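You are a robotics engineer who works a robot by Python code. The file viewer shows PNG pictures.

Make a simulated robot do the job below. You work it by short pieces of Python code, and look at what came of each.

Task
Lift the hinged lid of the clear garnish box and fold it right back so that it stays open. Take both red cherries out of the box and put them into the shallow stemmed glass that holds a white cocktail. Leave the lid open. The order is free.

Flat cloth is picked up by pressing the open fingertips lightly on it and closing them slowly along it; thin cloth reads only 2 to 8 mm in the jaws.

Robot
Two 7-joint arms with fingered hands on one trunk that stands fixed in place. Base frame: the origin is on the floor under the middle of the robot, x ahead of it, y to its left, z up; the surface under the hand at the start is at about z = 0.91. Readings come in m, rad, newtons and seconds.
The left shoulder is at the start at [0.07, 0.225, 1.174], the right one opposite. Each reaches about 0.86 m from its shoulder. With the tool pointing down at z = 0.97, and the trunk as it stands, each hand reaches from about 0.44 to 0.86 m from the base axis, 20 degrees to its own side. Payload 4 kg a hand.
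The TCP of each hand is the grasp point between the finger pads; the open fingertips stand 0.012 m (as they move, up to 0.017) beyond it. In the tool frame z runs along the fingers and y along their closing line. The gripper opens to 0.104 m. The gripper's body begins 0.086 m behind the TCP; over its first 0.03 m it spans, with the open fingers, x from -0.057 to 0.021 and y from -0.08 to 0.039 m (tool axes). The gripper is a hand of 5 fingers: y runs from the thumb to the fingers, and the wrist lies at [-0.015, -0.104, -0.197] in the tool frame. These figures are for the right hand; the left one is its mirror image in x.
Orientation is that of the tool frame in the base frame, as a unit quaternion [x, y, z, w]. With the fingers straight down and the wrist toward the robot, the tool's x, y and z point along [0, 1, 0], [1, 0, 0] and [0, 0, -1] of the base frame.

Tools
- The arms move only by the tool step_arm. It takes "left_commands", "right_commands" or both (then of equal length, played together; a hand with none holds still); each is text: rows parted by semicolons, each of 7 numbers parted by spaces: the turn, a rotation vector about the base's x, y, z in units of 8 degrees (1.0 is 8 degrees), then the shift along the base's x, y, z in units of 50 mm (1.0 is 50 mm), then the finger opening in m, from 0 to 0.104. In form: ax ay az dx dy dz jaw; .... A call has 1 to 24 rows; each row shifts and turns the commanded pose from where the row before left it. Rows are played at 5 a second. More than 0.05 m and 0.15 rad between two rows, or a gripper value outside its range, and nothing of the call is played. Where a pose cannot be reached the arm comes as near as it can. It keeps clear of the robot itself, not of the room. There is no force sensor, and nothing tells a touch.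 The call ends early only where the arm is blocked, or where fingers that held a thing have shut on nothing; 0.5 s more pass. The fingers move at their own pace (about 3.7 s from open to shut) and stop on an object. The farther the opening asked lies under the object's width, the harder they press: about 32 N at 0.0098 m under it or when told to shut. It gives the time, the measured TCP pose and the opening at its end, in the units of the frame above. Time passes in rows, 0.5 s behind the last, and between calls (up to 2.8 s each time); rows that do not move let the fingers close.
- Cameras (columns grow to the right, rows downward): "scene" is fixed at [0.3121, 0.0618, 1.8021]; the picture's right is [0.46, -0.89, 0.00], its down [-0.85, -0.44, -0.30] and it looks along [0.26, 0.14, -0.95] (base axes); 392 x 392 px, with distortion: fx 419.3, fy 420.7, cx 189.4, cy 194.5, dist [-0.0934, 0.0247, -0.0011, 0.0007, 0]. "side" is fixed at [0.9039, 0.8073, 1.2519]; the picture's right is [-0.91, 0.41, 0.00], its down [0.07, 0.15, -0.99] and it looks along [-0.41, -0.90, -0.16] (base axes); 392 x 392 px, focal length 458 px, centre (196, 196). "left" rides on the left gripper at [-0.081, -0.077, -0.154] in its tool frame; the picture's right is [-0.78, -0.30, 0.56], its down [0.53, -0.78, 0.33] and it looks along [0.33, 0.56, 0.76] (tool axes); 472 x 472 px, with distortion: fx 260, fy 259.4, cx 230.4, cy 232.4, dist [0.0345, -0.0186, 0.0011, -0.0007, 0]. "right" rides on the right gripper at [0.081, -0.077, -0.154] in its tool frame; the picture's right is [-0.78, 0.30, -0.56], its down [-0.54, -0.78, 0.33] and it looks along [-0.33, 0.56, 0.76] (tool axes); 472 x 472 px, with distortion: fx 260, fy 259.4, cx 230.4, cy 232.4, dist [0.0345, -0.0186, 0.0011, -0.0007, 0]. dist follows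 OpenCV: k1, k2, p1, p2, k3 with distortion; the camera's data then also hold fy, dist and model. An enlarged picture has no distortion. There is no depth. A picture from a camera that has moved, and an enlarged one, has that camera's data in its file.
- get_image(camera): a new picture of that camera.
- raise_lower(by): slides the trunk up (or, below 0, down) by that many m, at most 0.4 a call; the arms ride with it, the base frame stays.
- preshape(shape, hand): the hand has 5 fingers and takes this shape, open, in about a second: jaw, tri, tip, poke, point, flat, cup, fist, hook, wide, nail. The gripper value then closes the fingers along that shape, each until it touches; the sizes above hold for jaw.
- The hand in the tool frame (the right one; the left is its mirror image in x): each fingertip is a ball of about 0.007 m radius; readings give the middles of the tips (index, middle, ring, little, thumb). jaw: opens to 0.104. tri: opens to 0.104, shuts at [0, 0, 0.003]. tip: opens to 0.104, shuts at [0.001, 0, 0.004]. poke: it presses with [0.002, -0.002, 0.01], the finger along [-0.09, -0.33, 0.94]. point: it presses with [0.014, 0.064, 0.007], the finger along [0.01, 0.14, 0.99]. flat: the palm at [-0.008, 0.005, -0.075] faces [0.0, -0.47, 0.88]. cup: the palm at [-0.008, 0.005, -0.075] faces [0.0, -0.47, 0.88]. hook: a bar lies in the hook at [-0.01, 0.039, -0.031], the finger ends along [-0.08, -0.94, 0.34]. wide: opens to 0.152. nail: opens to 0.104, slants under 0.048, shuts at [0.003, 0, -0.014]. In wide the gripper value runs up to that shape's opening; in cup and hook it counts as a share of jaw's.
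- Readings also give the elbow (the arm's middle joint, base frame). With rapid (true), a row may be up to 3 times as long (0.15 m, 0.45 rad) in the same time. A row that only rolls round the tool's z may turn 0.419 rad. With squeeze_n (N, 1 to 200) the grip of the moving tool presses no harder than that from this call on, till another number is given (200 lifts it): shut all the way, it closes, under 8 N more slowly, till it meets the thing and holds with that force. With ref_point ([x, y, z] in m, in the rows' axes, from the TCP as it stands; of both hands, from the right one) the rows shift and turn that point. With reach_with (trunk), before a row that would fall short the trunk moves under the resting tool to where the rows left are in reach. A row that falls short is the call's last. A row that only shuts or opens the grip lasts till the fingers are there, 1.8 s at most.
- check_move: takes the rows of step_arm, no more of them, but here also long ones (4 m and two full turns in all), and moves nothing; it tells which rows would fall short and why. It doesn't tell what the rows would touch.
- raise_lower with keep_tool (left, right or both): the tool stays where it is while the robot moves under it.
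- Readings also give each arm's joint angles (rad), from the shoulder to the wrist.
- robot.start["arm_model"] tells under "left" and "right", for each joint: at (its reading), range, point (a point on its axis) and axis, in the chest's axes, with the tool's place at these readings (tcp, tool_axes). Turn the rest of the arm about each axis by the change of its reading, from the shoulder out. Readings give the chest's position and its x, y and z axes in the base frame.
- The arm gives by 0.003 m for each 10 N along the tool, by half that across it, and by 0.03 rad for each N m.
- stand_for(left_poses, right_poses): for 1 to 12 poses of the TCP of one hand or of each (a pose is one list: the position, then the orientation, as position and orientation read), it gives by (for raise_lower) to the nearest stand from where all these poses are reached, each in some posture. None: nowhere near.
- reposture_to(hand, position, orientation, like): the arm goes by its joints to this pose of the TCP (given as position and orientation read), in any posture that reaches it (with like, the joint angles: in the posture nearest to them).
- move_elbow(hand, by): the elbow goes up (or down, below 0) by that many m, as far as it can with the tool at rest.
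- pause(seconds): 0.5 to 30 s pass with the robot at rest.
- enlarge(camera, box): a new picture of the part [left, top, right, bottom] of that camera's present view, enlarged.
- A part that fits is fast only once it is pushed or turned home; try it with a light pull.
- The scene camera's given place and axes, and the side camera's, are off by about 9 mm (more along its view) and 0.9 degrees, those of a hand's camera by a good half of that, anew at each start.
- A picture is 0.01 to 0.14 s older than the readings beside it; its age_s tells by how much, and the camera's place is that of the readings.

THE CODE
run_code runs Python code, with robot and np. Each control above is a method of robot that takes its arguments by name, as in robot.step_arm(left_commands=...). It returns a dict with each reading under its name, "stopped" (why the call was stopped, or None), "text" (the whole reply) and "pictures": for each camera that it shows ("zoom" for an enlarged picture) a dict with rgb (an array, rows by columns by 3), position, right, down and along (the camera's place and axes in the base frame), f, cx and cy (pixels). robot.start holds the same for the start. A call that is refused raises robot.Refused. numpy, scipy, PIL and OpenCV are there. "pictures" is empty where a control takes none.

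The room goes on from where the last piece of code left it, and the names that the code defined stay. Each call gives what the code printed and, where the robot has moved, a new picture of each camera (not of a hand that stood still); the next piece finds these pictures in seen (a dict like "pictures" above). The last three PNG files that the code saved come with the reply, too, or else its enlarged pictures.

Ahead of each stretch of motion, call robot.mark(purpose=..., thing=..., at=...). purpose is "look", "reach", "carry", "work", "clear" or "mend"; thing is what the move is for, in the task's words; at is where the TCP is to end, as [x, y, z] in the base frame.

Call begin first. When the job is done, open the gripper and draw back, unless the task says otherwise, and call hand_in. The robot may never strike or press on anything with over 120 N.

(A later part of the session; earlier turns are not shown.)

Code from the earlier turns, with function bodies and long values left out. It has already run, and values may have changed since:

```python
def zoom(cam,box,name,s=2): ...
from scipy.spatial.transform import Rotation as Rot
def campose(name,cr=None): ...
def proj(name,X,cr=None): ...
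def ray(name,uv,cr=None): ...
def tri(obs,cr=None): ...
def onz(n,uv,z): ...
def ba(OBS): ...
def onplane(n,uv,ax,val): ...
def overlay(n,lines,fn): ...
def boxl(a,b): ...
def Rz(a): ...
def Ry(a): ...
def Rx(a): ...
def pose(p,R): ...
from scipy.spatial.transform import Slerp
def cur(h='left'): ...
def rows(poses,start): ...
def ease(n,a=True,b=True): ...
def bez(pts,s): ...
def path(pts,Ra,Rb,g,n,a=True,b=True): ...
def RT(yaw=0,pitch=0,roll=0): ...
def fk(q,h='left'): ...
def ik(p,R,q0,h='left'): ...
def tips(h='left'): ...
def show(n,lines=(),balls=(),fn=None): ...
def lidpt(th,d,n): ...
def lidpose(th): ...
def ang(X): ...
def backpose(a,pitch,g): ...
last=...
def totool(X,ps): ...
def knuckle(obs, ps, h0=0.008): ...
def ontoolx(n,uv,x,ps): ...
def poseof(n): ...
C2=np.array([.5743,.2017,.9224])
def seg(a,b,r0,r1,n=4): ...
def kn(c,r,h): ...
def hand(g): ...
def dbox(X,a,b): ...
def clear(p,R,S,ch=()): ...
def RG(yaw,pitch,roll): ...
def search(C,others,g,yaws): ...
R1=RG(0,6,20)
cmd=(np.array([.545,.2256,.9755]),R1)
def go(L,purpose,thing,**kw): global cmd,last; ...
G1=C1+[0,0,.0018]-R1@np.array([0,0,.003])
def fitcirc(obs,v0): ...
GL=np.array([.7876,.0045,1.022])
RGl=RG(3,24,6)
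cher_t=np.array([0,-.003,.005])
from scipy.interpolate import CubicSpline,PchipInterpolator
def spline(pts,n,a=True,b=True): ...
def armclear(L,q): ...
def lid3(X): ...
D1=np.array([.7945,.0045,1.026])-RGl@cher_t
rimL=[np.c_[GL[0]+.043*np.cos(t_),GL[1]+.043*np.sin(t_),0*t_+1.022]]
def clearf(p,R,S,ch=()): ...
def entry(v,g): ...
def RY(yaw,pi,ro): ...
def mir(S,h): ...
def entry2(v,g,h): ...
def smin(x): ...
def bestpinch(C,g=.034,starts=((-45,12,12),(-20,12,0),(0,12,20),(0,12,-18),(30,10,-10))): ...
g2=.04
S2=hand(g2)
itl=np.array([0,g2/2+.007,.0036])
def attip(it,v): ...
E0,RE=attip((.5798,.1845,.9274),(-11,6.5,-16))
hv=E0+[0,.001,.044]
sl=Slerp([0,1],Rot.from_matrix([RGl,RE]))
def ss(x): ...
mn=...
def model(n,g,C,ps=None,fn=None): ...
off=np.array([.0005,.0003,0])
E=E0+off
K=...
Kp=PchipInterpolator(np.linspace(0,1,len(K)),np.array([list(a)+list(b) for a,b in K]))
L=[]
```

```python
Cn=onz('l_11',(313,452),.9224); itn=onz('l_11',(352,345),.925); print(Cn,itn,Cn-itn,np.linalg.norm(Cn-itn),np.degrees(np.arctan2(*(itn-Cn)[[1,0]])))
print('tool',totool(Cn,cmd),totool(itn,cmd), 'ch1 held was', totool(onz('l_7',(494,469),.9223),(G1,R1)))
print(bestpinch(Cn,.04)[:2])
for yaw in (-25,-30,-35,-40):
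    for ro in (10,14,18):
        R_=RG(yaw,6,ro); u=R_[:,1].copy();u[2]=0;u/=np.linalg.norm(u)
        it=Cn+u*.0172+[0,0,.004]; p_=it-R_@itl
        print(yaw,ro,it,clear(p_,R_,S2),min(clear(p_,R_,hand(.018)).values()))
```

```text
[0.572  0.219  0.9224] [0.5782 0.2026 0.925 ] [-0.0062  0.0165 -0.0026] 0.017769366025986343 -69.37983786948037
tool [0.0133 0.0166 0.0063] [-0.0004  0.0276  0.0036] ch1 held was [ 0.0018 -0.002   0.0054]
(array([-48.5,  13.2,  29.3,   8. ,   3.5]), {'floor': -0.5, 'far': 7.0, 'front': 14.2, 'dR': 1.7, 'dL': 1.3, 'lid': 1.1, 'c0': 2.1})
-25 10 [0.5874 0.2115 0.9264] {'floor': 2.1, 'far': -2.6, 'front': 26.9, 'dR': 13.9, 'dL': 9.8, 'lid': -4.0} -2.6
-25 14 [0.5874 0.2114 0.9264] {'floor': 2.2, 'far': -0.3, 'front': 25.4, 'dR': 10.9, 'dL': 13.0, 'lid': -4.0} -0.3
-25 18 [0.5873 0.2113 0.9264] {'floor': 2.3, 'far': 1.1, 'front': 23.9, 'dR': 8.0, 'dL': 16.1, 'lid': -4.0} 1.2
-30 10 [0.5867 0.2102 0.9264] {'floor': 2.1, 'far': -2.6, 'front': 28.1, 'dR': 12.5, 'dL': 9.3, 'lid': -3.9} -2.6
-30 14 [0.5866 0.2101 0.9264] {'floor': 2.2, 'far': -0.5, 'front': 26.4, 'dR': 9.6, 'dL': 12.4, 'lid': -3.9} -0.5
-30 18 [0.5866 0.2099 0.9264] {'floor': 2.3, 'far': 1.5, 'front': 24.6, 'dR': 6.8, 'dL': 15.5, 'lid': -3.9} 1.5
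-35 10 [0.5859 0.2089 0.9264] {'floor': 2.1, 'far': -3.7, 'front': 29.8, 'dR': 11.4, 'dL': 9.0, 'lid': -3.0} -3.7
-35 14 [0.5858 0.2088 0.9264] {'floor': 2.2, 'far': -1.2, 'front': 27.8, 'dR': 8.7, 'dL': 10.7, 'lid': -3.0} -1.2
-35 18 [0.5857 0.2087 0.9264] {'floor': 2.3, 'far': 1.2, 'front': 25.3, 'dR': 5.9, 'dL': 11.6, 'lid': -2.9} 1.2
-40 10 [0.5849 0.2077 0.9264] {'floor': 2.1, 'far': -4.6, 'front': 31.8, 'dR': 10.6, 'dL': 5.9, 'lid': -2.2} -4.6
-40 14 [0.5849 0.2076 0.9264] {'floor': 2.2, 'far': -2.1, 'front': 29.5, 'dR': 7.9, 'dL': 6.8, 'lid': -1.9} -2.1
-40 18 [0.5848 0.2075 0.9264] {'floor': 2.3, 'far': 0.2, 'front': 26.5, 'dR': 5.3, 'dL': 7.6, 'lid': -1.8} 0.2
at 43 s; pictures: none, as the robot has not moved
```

```python
Cn=np.array([.571,.2193,.9224])
K=[((.5772,.2028,.925),(-17,4.5,4)),((.5795,.2030,.9255),(-26,5.3,9)),((.5812,.2042,.926),(-34,5.8,14)),((.5775,.2078,.9258),(-38,5.3,16)),((.5725,.2108,.9253),(-39,4.6,18)),((.5675,.2135,.925),(-39,4.3,20))]
Kp=PchipInterpolator(np.linspace(0,1,len(K)),np.array([list(a)+list(b) for a,b in K]))
L=[]
for s in ease(10):
    v=Kp(min(s,1)); p_,R_=attip(v[:3],v[3:]); L.append((p_+off,R_,g2)); print(v,clear(p_,R_,S2,[Cn]))
assert min(min(clear(l[0]-off,l[1],S2).values()) for l in L)>1.0
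go(L,'work','second red cherry')
zoom('left',[150,185,340,375],'l_11'); model('l_11',g2,Cn)
zoom('side',[180,250,290,360],'d_11'); model('d_11',g2,Cn)
```

```text
[  0.5778   0.2028   0.9251 -19.2122   4.717    5.1783] {'floor': 2.0, 'far': 6.7, 'front': 18.4, 'dR': 8.4, 'dL': 11.1, 'lid': 4.1, 'c0': 0.2}
[  0.5787   0.2029   0.9253 -22.8283   5.0473   7.1711] {'floor': 1.9, 'far': 4.8, 'front': 19.4, 'dR': 7.0, 'dL': 12.8, 'lid': 3.3, 'c0': 0.6}
[  0.5799   0.2031   0.9256 -27.4913   5.4114   9.909 ] {'floor': 1.9, 'far': 3.3, 'front': 20.7, 'dR': 5.5, 'dL': 14.6, 'lid': 2.4, 'c0': 0.9}
[  0.5811   0.2039   0.926  -32.8208   5.7705  13.3138] {'floor': 2.0, 'far': 1.2, 'front': 22.5, 'dR': 4.5, 'dL': 16.6, 'lid': 1.4, 'c0': 1.0}
[  0.5799   0.2058   0.9259 -36.4667   5.6229  15.1071] {'floor': 2.1, 'far': 1.9, 'front': 22.3, 'dR': 5.0, 'dL': 12.5, 'lid': 2.7, 'c0': -1.3}
[  0.5766   0.2084   0.9257 -38.2952   5.1728  16.3816] {'floor': 2.3, 'far': 4.8, 'front': 19.7, 'dR': 6.3, 'dL': 8.5, 'lid': 5.8, 'c0': -5.1}
[  0.5734   0.2103   0.9254 -38.9609   4.6899  17.6572] {'floor': 2.5, 'far': 8.1, 'front': 16.4, 'dR': 7.1, 'dL': 6.5, 'lid': 8.9, 'c0': -8.0}
[  0.5707   0.2118   0.9252 -39.       4.4556  18.7316] {'floor': 2.5, 'far': 11.3, 'front': 13.3, 'dR': 7.9, 'dL': 5.3, 'lid': 11.4, 'c0': -9.8}
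[  0.5687   0.2129   0.9251 -39.       4.3381  19.5287] {'floor': 2.5, 'far': 13.6, 'front': 10.9, 'dR': 8.5, 'dL': 4.4, 'lid': 13.3, 'c0': -10.5}
[  0.5675   0.2135   0.925  -39.       4.3     20.    ] {'floor': 2.5, 'far': 15.0, 'front': 9.5, 'dR': 8.8, 'dL': 3.9, 'lid': 14.4, 'c0': -10.5}
stopped None at [0.5489 0.2317 0.9282] aim [0.5465 0.2305 0.9265] rot err [ 0.0036  0.0053 -0.0012] g 0.0394 [-0.0003, 0.0272, 0.0039] [0.0002, -0.0283, 0.0033]
at 46 s; pictures: scene, left, side, l_11.png, d_11.png
```

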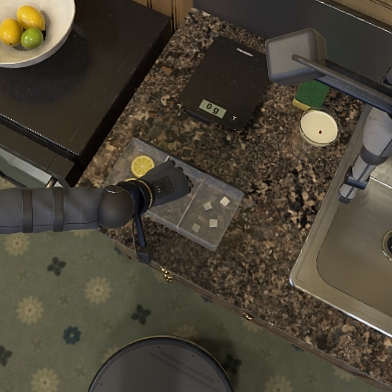

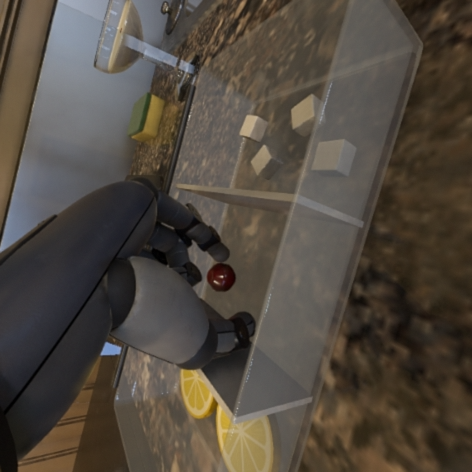

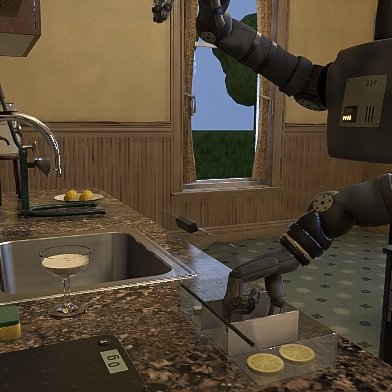

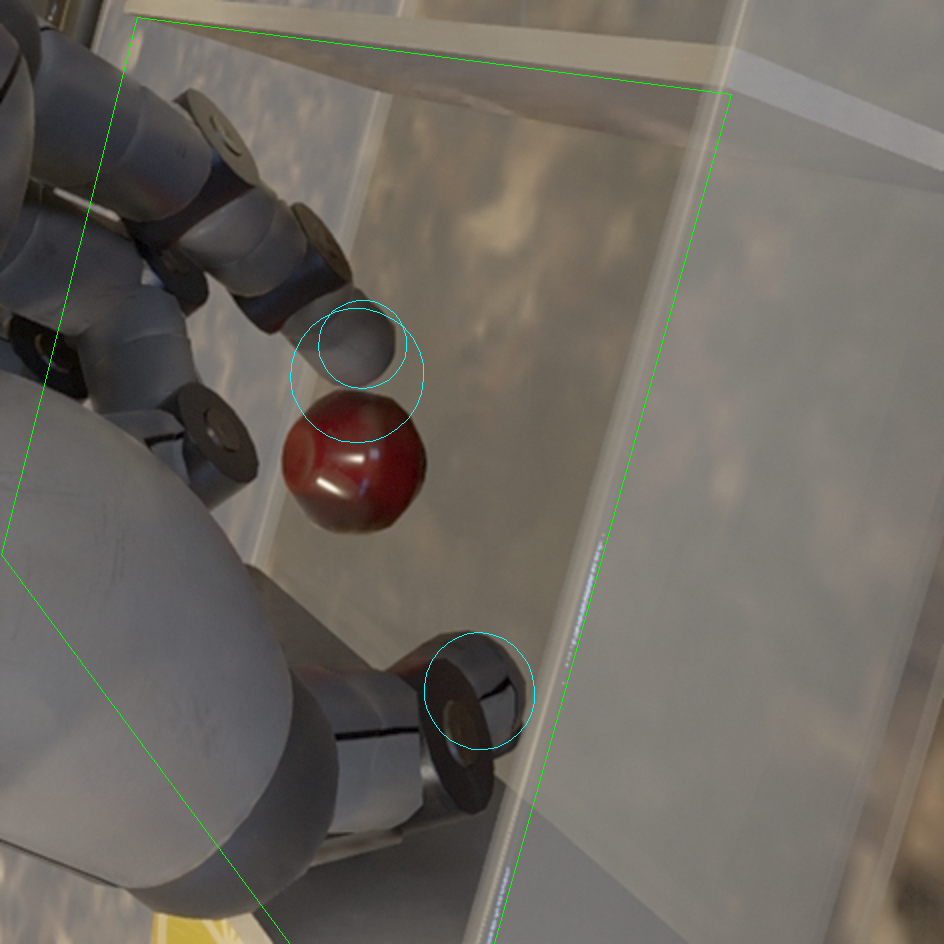

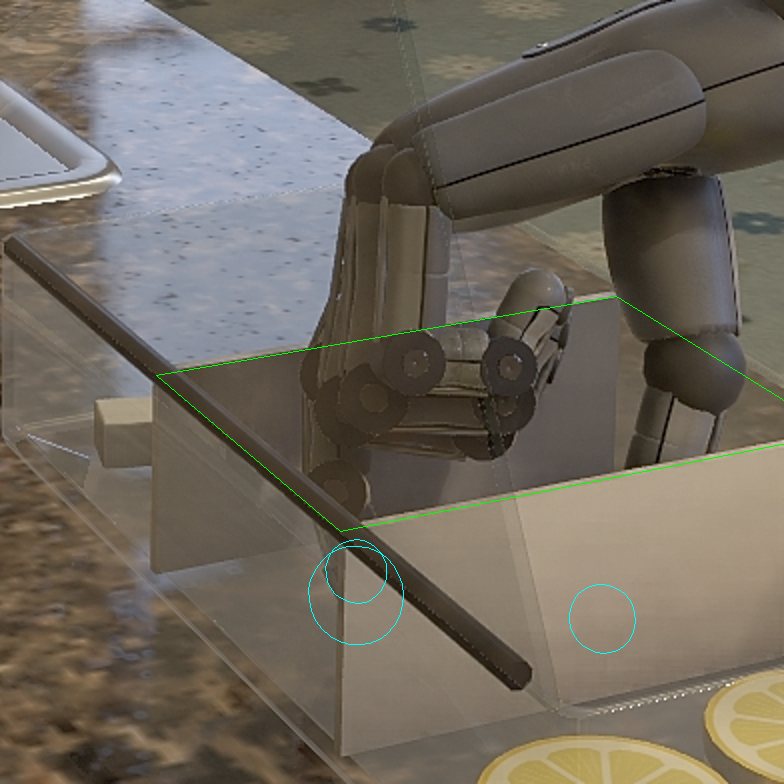

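```python
Ca=onz('l_11',(354,461),.9224); o,d=ray('l_11',(354,461))
def sizeD(n,a,b): return .011/np.sin(np.arccos(ray(n,a)[1]@ray(n,b)[1])/2)
Cb=o+d*sizeD('l_11',(356,390),(352,533))
pc=poseof('l_11')
print(Ca,Cb,totool(Ca,pc),totool(Cb,pc),pc[0],cmd[0])
print('tips',ontoolx('l_11',(352,343),0,pc),ontoolx('l_11',(468,690),0,pc))
o7,d7=ray('l_8',(495,465)); print('held',totool(o7+d7*sizeD('l_8',(390,465),(601,465)),poseof('l_8')), totool(onz('l_7',(494,469),.9223),poseof('l_7')))
print('size check',sizeD('l_10',(283,370),(276,515)),np.linalg.norm(C2-ray('l_10',(283,370))[0]))
```

```text
[0.5659 0.2317 0.9224] [0.5675 0.2321 0.9212] [0.009  0.0109 0.0094] [0.0099 0.0118 0.0111] [0.5497 0.2301 0.9274] [0.5465 0.2305 0.9265]
tips [0.     0.0258 0.004 ] [-0.     -0.0298  0.004 ]
held [-0.0012 -0.0053  0.003 ] [ 0.0011 -0.0038  0.007 ]
size check 0.20289914214689025 0.20536937243504264
at 46 s; pictures: none, as the robot has not moved
```

```python
Cn=cmd[0]-off+cmd[1]@np.array([.008,.0112,.0078]); print(Cn)
Cn[2]=.9224
print(bestpinch(Cn,.04)[:2])
R2=RG(-33,6.5,21); G2=Cn+[0,0,.0018]-R2@np.array([0,.005,.003])
L=path([cmd[0],G2+off],cmd[1],R2,g2,4)
for l in L: print(l[0],clear(l[0]-off,l[1],S2,[Cn]))
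print(clear(G2,R2,hand(.016)))
G2b=G2+R2@np.array([0,.004,0]); G2b[2]=G2[2]; print(clear(G2b,R2,hand(.03)),clear(G2b,R2,hand(.016)))
```

```text
[0.5614 0.2305 0.9227]
(array([-31.8,   6.5,  22.5,   6.9,   3.5]), {'floor': 3.1, 'far': 10.6, 'front': 14.6, 'dR': 13.7, 'dL': 4.9, 'lid': 4.6, 'c0': 2.8})
[0.5484 0.2309 0.9265] {'floor': 2.3, 'far': 13.6, 'front': 10.8, 'dR': 9.6, 'dL': 4.1, 'lid': 12.4, 'c0': 0.6}
[0.5517 0.2317 0.9265] {'floor': 2.0, 'far': 11.0, 'front': 13.2, 'dR': 10.9, 'dL': 4.4, 'lid': 8.7, 'c0': 1.5}
[0.5551 0.2325 0.9265] {'floor': 1.7, 'far': 8.7, 'front': 15.3, 'dR': 12.3, 'dL': 4.7, 'lid': 5.0, 'c0': 3.2}
[0.557  0.233  0.9265] {'floor': 1.5, 'far': 7.4, 'front': 16.3, 'dR': 13.1, 'dL': 4.9, 'lid': 3.0, 'c0': 4.4}
{'floor': 2.8, 'far': 7.4, 'front': 17.6, 'dR': 14.7, 'dL': 8.6, 'lid': 10.0}
{'floor': 2.0, 'far': 4.7, 'front': 19.7, 'dR': 11.4, 'dL': 8.7, 'lid': 3.6} {'floor': 2.8, 'far': 4.7, 'front': 20.5, 'dR': 12.4, 'dL': 10.9, 'lid': 6.9}
at 46 s; pictures: none, as the robot has not moved
```

```python
R2=RG(-32,6.5,22); G2=Cn+[0,0,.002]-R2@np.array([0,.0048,.003])
L=path([cmd[0],G2+off],cmd[1],R2,g2,4); L=[(l[0],l[1],g2 if i<2 else .034) for i,l in enumerate(L)]
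for l in L: print(l[0],clear(l[0]-off,l[1],hand(l[2]),[Cn]))
go(L,'reach','second red cherry')
zoom('left',[160,220,300,360],'l_12'); model('l_12',.034,Cn)
```

```text
[0.5484 0.2309 0.9265] {'floor': 2.4, 'far': 13.7, 'front': 10.7, 'dR': 9.5, 'dL': 4.3, 'lid': 12.3, 'c0': 0.6}
[0.5518 0.2316 0.9266] {'floor': 2.1, 'far': 11.3, 'front': 13.0, 'dR': 10.7, 'dL': 4.9, 'lid': 8.5, 'c0': 1.6}
[0.5552 0.2323 0.9266] {'floor': 2.2, 'far': 9.2, 'front': 15.1, 'dR': 12.3, 'dL': 6.5, 'lid': 7.0, 'c0': 0.4}
[0.5571 0.2327 0.9267] {'floor': 2.1, 'far': 8.1, 'front': 16.1, 'dR': 13.0, 'dL': 6.8, 'lid': 4.9, 'c0': 1.7}
stopped None at [0.5585 0.2322 0.9282] aim [0.5571 0.2327 0.9267] rot err [ 0.0063  0.0027 -0.0005] g 0.0298 [0.0004, 0.0225, 0.0044] [0.0015, -0.0222, 0.0027]
at 47 s; pictures: scene, left, side, l_12.png
```

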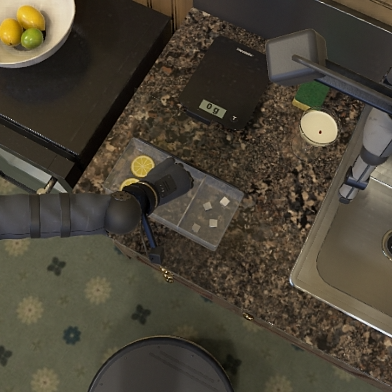

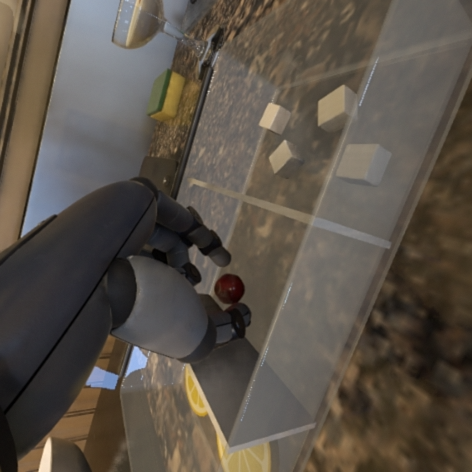

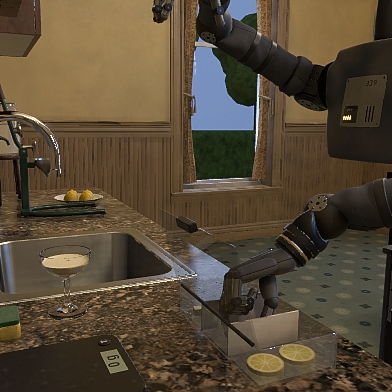

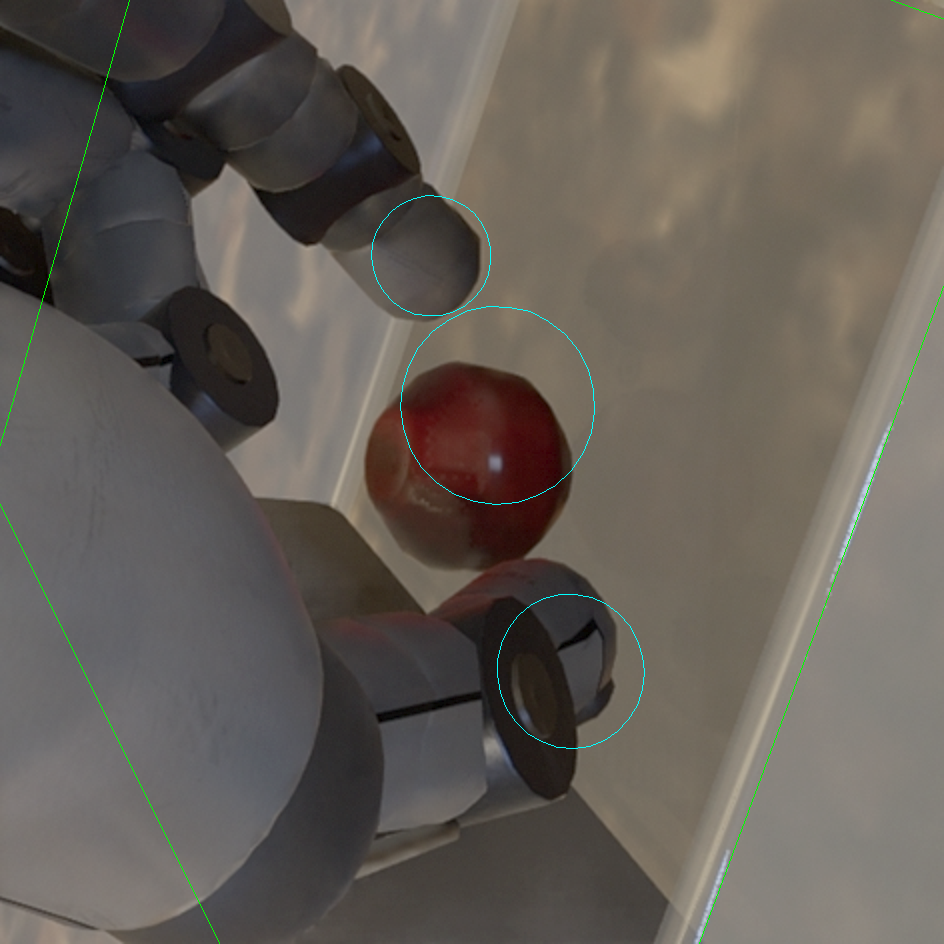

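```python
def toolray(n,uv):
    pc=poseof(n); o,d=ray(n,uv); return totool(o,pc),d@pc[1]
def onfloor(n,uv,ps,z=.9224):
    o,d=toolray(n,uv); O=ps[0]+ps[1]@o; D=ps[1]@d; X=O+D*(z-O[2])/D[2]; return X,totool(X,ps)
print('ch1',onfloor('l_7',(494,469),(G1,R1)),sizeD('l_7',(387,469),(600,469)))
print('ch2',onfloor('l_12',(469,466),cmd),sizeD('l_12',(364,466),(573,466)),onz('l_12',(469,466),.9224))
Cm=onfloor('l_12',(469,466),cmd)[0]-off
for v in [(-32,6.5,22),(-28,6.5,22),(-24,6.5,23),(-20,7,23)]:
    R_=RG(*v); G_=Cm+[0,0,.002]-R_@np.array([0,0,.003]); print(v,G_,clear(G_,R_,hand(.03),[Cm]))
```

```text
ch1 (array([0.5431, 0.2343, 0.9224]), array([-0.0003, -0.0051,  0.0042])) 0.18620033955069198
ch2 (array([0.5581, 0.2381, 0.9224]), array([ 0.0032, -0.0027,  0.0056])) 0.18966546657179556 [0.5628 0.2385 0.9224]
(-32, 6.5, 22) [0.5567 0.2371 0.9272] {'floor': 2.8, 'far': 8.2, 'front': 16.7, 'dR': 18.0, 'dL': 2.7, 'lid': 6.5, 'c0': 4.5}
(-28, 6.5, 22) [0.5567 0.237  0.9272] {'floor': 2.8, 'far': 8.6, 'front': 16.8, 'dR': 19.2, 'dL': 5.3, 'lid': 5.6, 'c0': 4.5}
(-24, 6.5, 23) [0.5568 0.2369 0.9271] {'floor': 2.8, 'far': 8.6, 'front': 16.6, 'dR': 20.0, 'dL': 6.9, 'lid': 4.8, 'c0': 4.5}
(-20, 7, 23) [0.5568 0.2369 0.9271] {'floor': 2.6, 'far': 8.1, 'front': 16.6, 'dR': 21.5, 'dL': 8.3, 'lid': 4.2, 'c0': 4.5}
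at 47 s; pictures: none, as the robot has not moved
```

```python
R2=RG(-28,6.5,22); G2=np.array([.5565,.2365,.9267])+off
L=path([cmd[0],G2],cmd[1],R2,.034,3)+[(G2,R2,0)]*2
go(L,'reach','second red cherry',squeeze_n=5)
zoom('left',[160,220,300,360],'l_13'); show('l_13')
```

```text
stopped None at [0.5586 0.2371 0.9279] aim [0.557  0.2368 0.9267] rot err [0.0026 0.0012 0.0021] g 0.0161 [-0.0011, 0.0136, 0.0042] [0.0014, -0.0186, 0.0031]
at 49 s; pictures: scene, left, side, l_13.png
```

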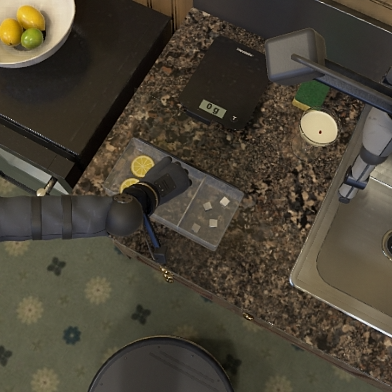

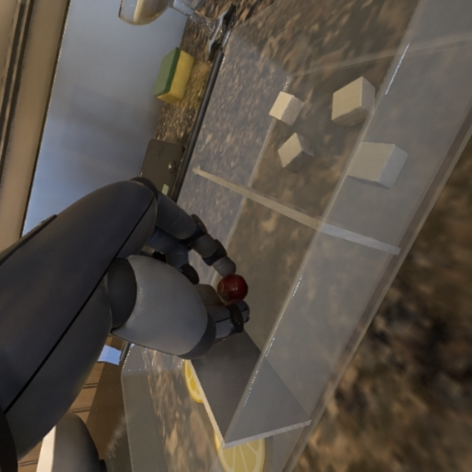

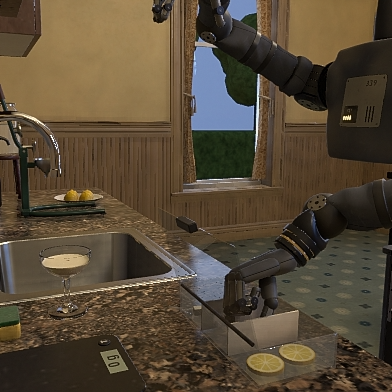

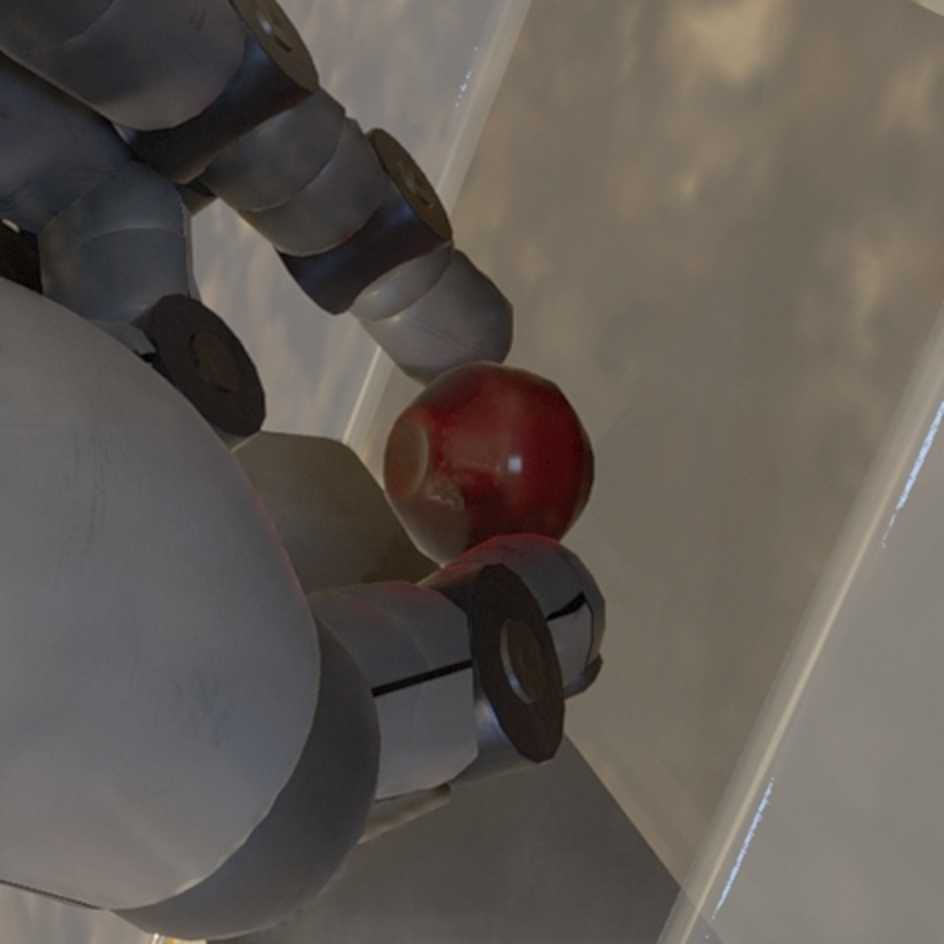

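```python
up=G2+[-.009,-.014,.066]; Ru=RG(-20,8,20)
L1=path([G2,G2+[-.002,-.003,.035],up],R2,Ru,0,7,True,True)
for l in L1: print(l[0],clear(l[0]-off,l[1],hand(.02)))
assert min(min(clear(l[0]-off,l[1],hand(.02)).values()) for l in L1)>4
go(L1,'carry','second red cherry')
zoom('left',[160,220,300,360],'l_14'); show('l_14')
zoom('scene',[280,90,360,170],'s_14'); show('s_14',rimL)
```

```text
[0.5567 0.2363 0.9321] {'floor': 8.2, 'far': 10.1, 'front': 18.7, 'dR': 19.9, 'dL': 8.0, 'lid': 11.0}
[0.5559 0.2351 0.9417] {'floor': 17.8, 'far': 13.3, 'front': 21.5, 'dR': 23.3, 'dL': 9.7, 'lid': 14.0}
[0.5546 0.2331 0.9541] {'floor': 30.0, 'far': 16.3, 'front': 28.2, 'dR': 30.1, 'dL': 12.6, 'lid': 18.1}
[0.5528 0.2303 0.9672] {'floor': 43.1, 'far': 20.8, 'front': 34.5, 'dR': 34.1, 'dL': 16.4, 'lid': 22.9}
[0.5508 0.2272 0.979 ] {'floor': 54.8, 'far': 25.8, 'front': 38.2, 'dR': 38.6, 'dL': 22.8, 'lid': 27.7}
[0.5491 0.2245 0.9879] {'floor': 63.6, 'far': 30.6, 'front': 41.9, 'dR': 43.4, 'dL': 29.9, 'lid': 31.5}
[0.548  0.2228 0.9927] {'floor': 68.4, 'far': 33.9, 'front': 44.4, 'dR': 45.9, 'dL': 34.3, 'lid': 33.6}
stopped None at [0.5492 0.2231 0.9934] aim [0.548  0.2228 0.9927] rot err [0.0001 0.0055 0.004 ] g 0.0158 [-0.0011, 0.0136, 0.0042] [-0.0002, -0.0193, 0.0026]
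at 51 s; pictures: scene, left, side, l_14.png, s_14.png
```

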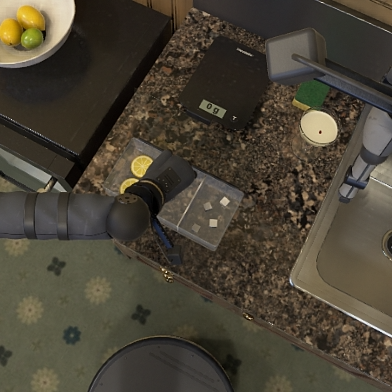

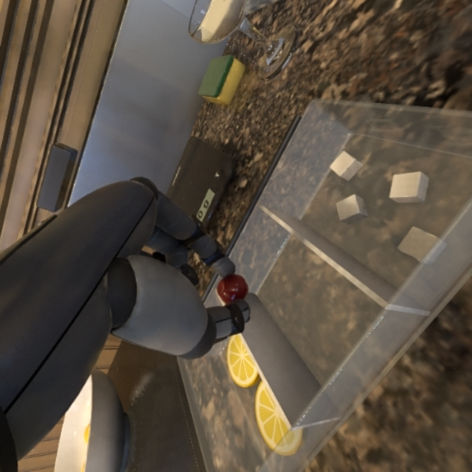

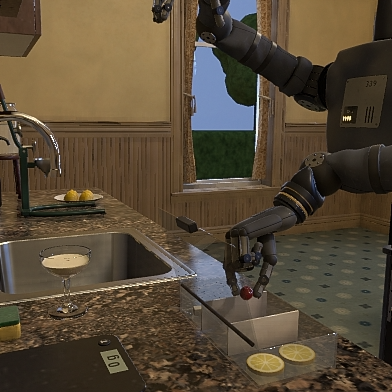

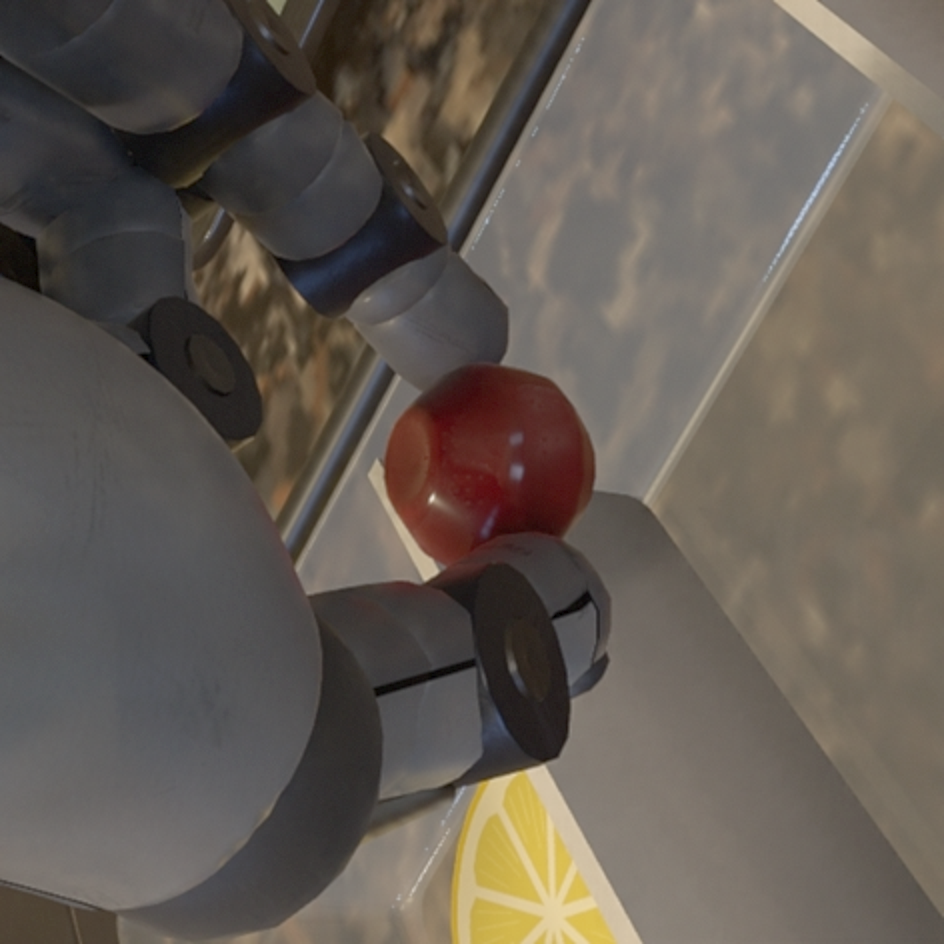

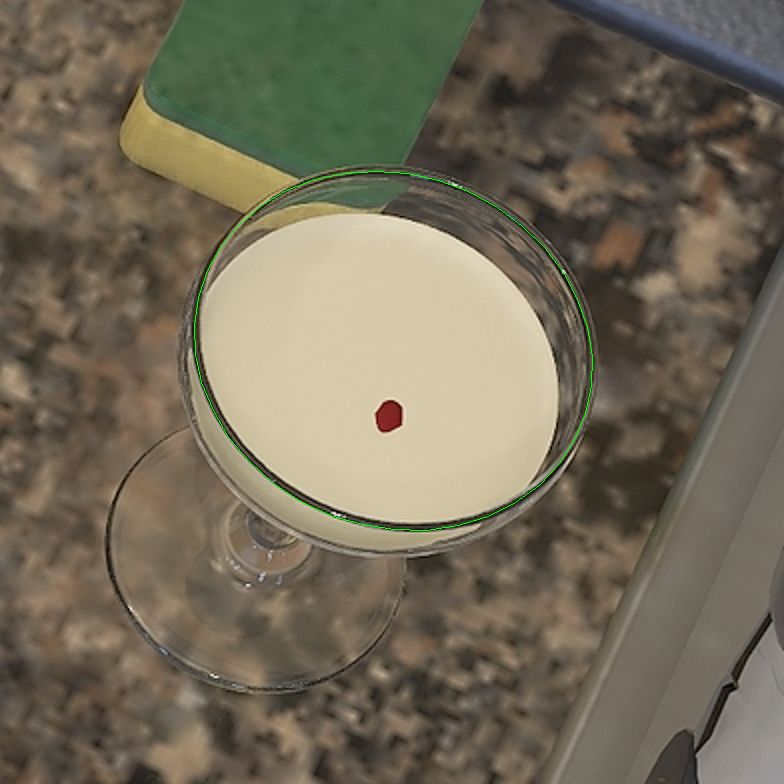

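```python
print(onz('s_14',(389,415),1.005))
D2=np.array([.7955,.0125,1.0255])-RGl@cher_t
sl=Slerp([0,1],Rot.from_matrix([Ru,RGl]))
L2=[(p_,sl(min(1,s*1.8)).as_matrix(),0) for p_,s in spline([up,[.548,.17,1.035],[.565,.075,1.06],[.63,.005,1.07],[.72,.0,1.072],D2+[-.012,-.001,.032],D2],20,True,True)]
mn=[]
for l,a in zip(L2+[(D2,RGl,.032)],armclear(L2+[(D2,RGl,.032)],np.array(last['left_joint angles']))):
    X=hand(max(l[2],.02)); c=clear(l[0],l[1],X); W_=X[:,:3]@l[1].T+l[0]
    rim=(np.hypot(np.linalg.norm(W_[:,:2]-GL[:2],axis=1)-.043,W_[:,2]-GL[2])-X[:,3]).min()
    mn.append([min(c.values()),rim*1000,a[1]*1000])
print(np.min(mn,0),mn[-2:]); assert np.min(mn)>4
go(L2,'carry','second red cherry')
zoom('side',[20,210,130,320],'d_15'); show('d_15')
zoom('left',[130,190,330,390],'l_15'); show('l_15')
```

```text
[ 0.7825 -0.0023  1.005 ]
[29.4     8.4644 41.    ] [[40.2, np.float64(11.650046617923206), 41.0], [40.2, np.float64(8.464435991492987), 41.0]]
stopped None at [0.7965 0.0109 1.0329] aim [0.7962 0.0119 1.0313] rot err [-0.0032 -0.0005  0.001 ] g 0.0146 [-0.0011, 0.0136, 0.0042] [0.0007, -0.019, 0.0021]
at 56 s; pictures: scene, left, side, d_15.png, l_15.png
```

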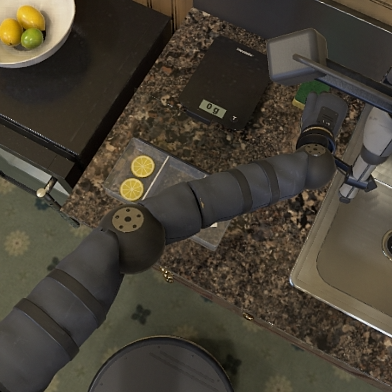

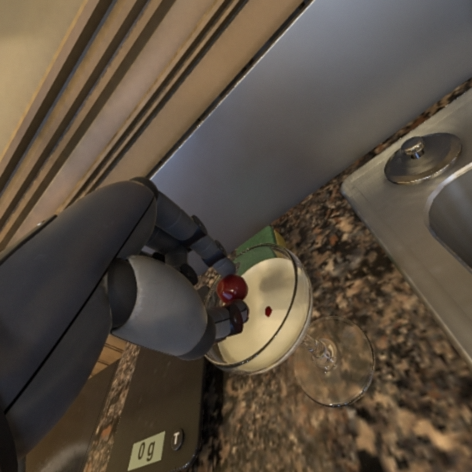

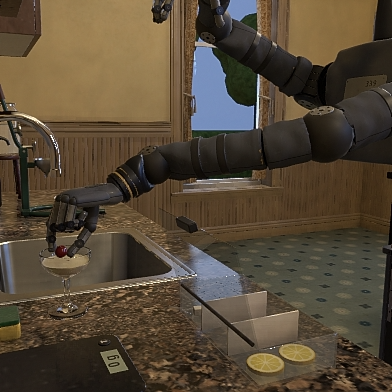

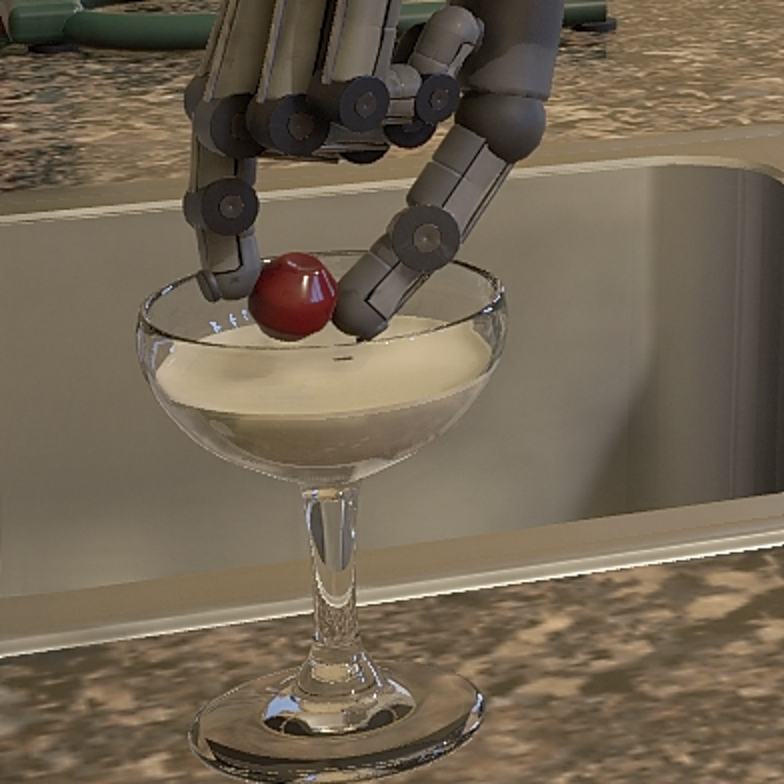

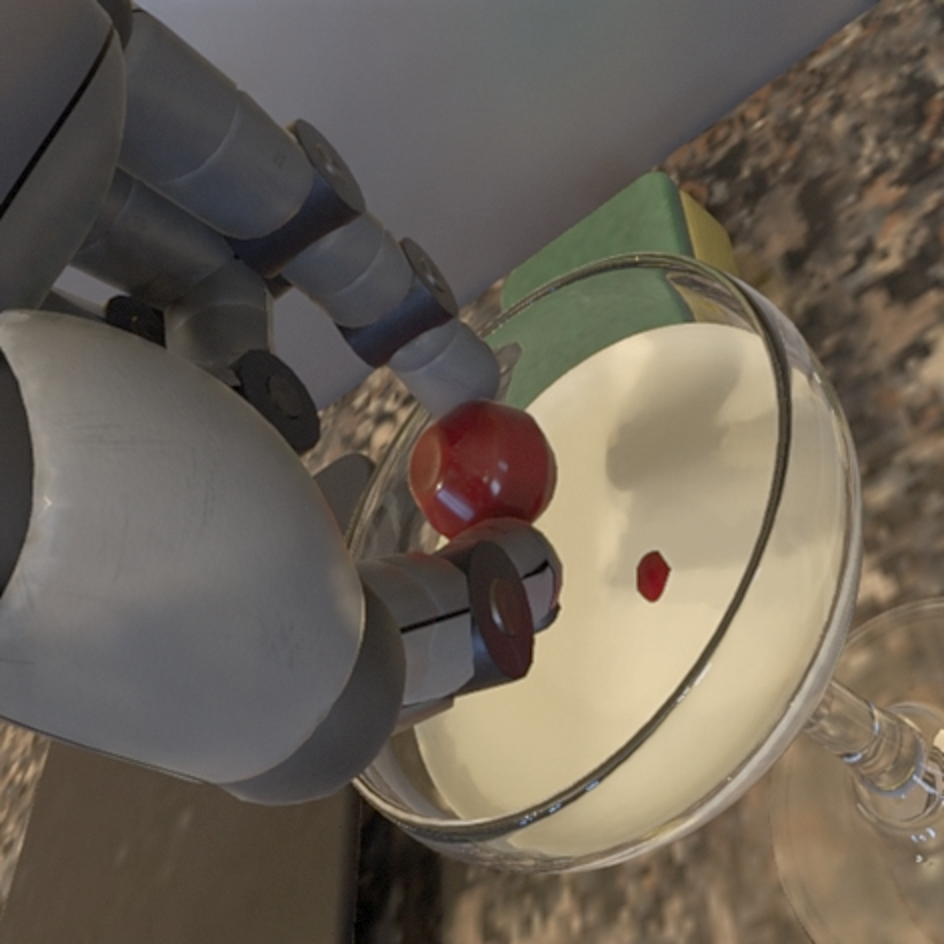

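```python
end=np.array([.49,.03,1.14])
L=[(D2,RGl,.03)]*3+[(p_,RGl,.03 if s<.1 else .104) for p_,s in spline([D2,D2+[-.008,-.001,.034],[.72,.0,1.095],[.6,.002,1.125],end],16)]
mn=[]
for l,a in zip(L,armclear(L,np.array(last['left_joint angles']))):
    X=hand(l[2]); c=clear(l[0],l[1],X); W_=X[:,:3]@l[1].T+l[0]
    rim=(np.hypot(np.linalg.norm(W_[:,:2]-GL[:2],axis=1)-.043,W_[:,2]-GL[2])-X[:,3]).min()
    mn.append([min(c.values()),rim*1000,a[1]*1000])
print(np.min(mn,0)); assert np.min(mn)>4
go(L,'clear','second red cherry')
zoom('scene',[280,90,360,170],'s_16'); show('s_16',rimL)
zoom('side',[10,62,340,392],'d_16'); show('d_16')
zoom('scene',[95,65,295,265],'s_17'); show('s_17')
```

```text
[40.2     9.0031 42.    ]
stopped None at [0.4916 0.0306 1.1404] aim [0.49 0.03 1.14] rot err [-0.0035 -0.0008  0.0024] g 0.1036 [0.0003, 0.0582, 0.0024] [0.0008, -0.0589, 0.0019]
at 61 s; pictures: scene, left, side, s_16.png, d_16.png, s_17.png
```

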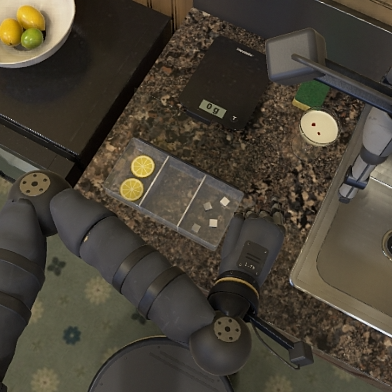

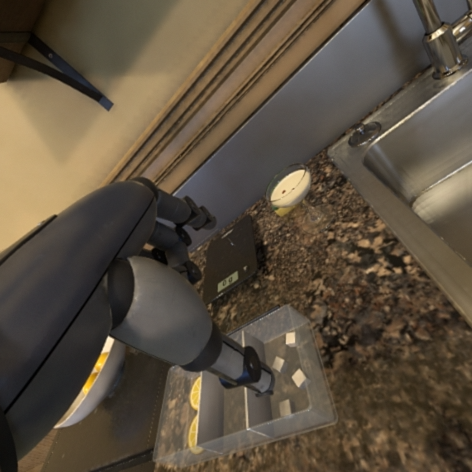

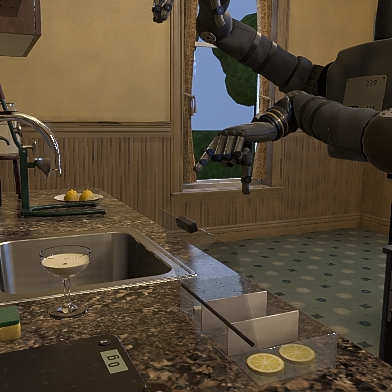

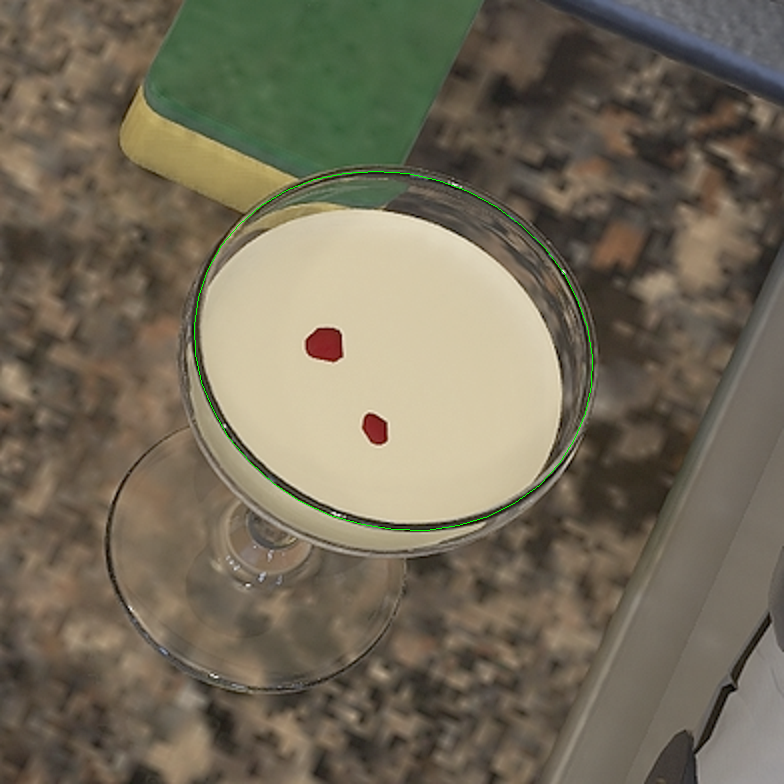

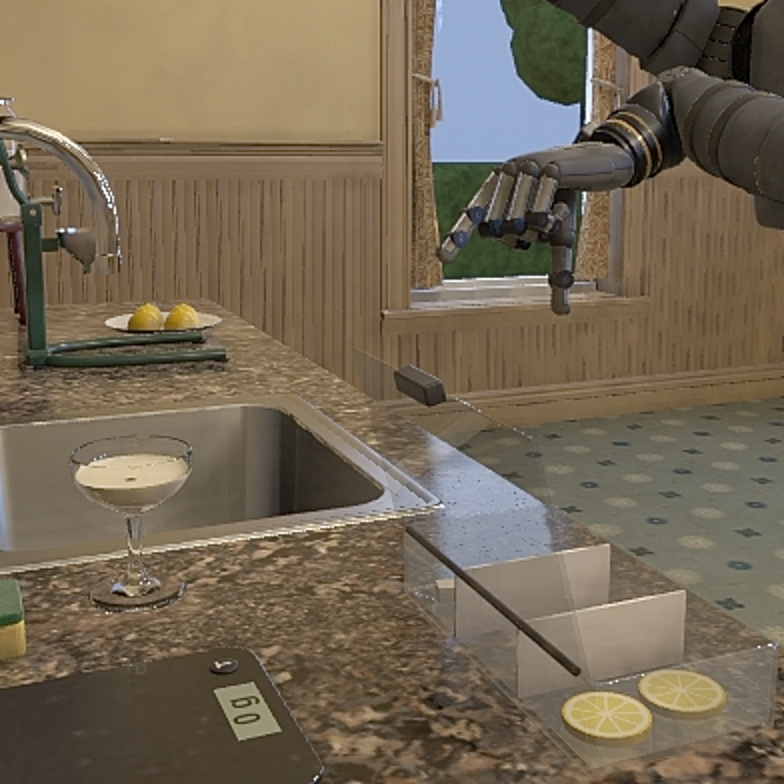

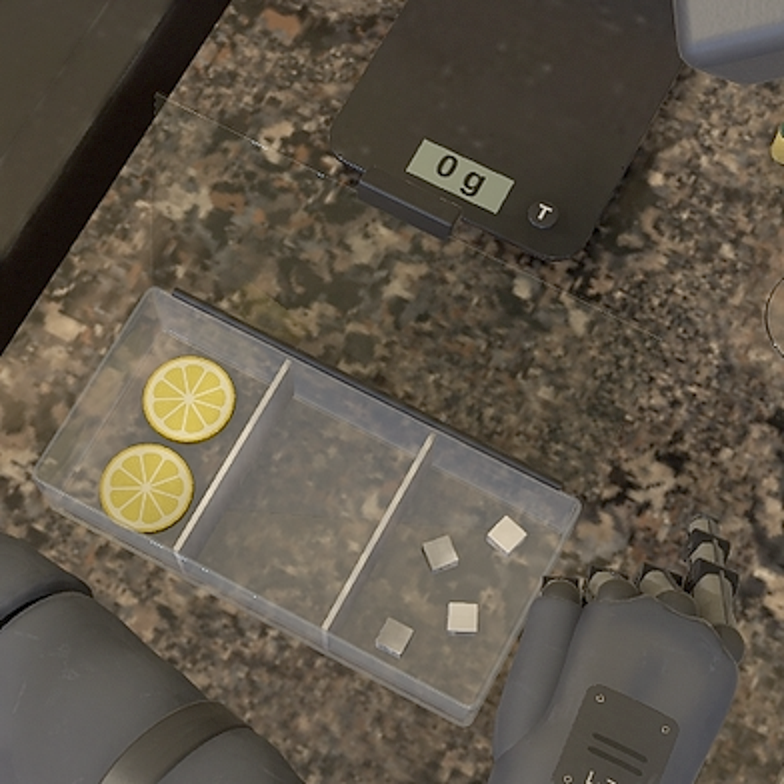

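Request:
hand_in()

```text
Handed in.
```

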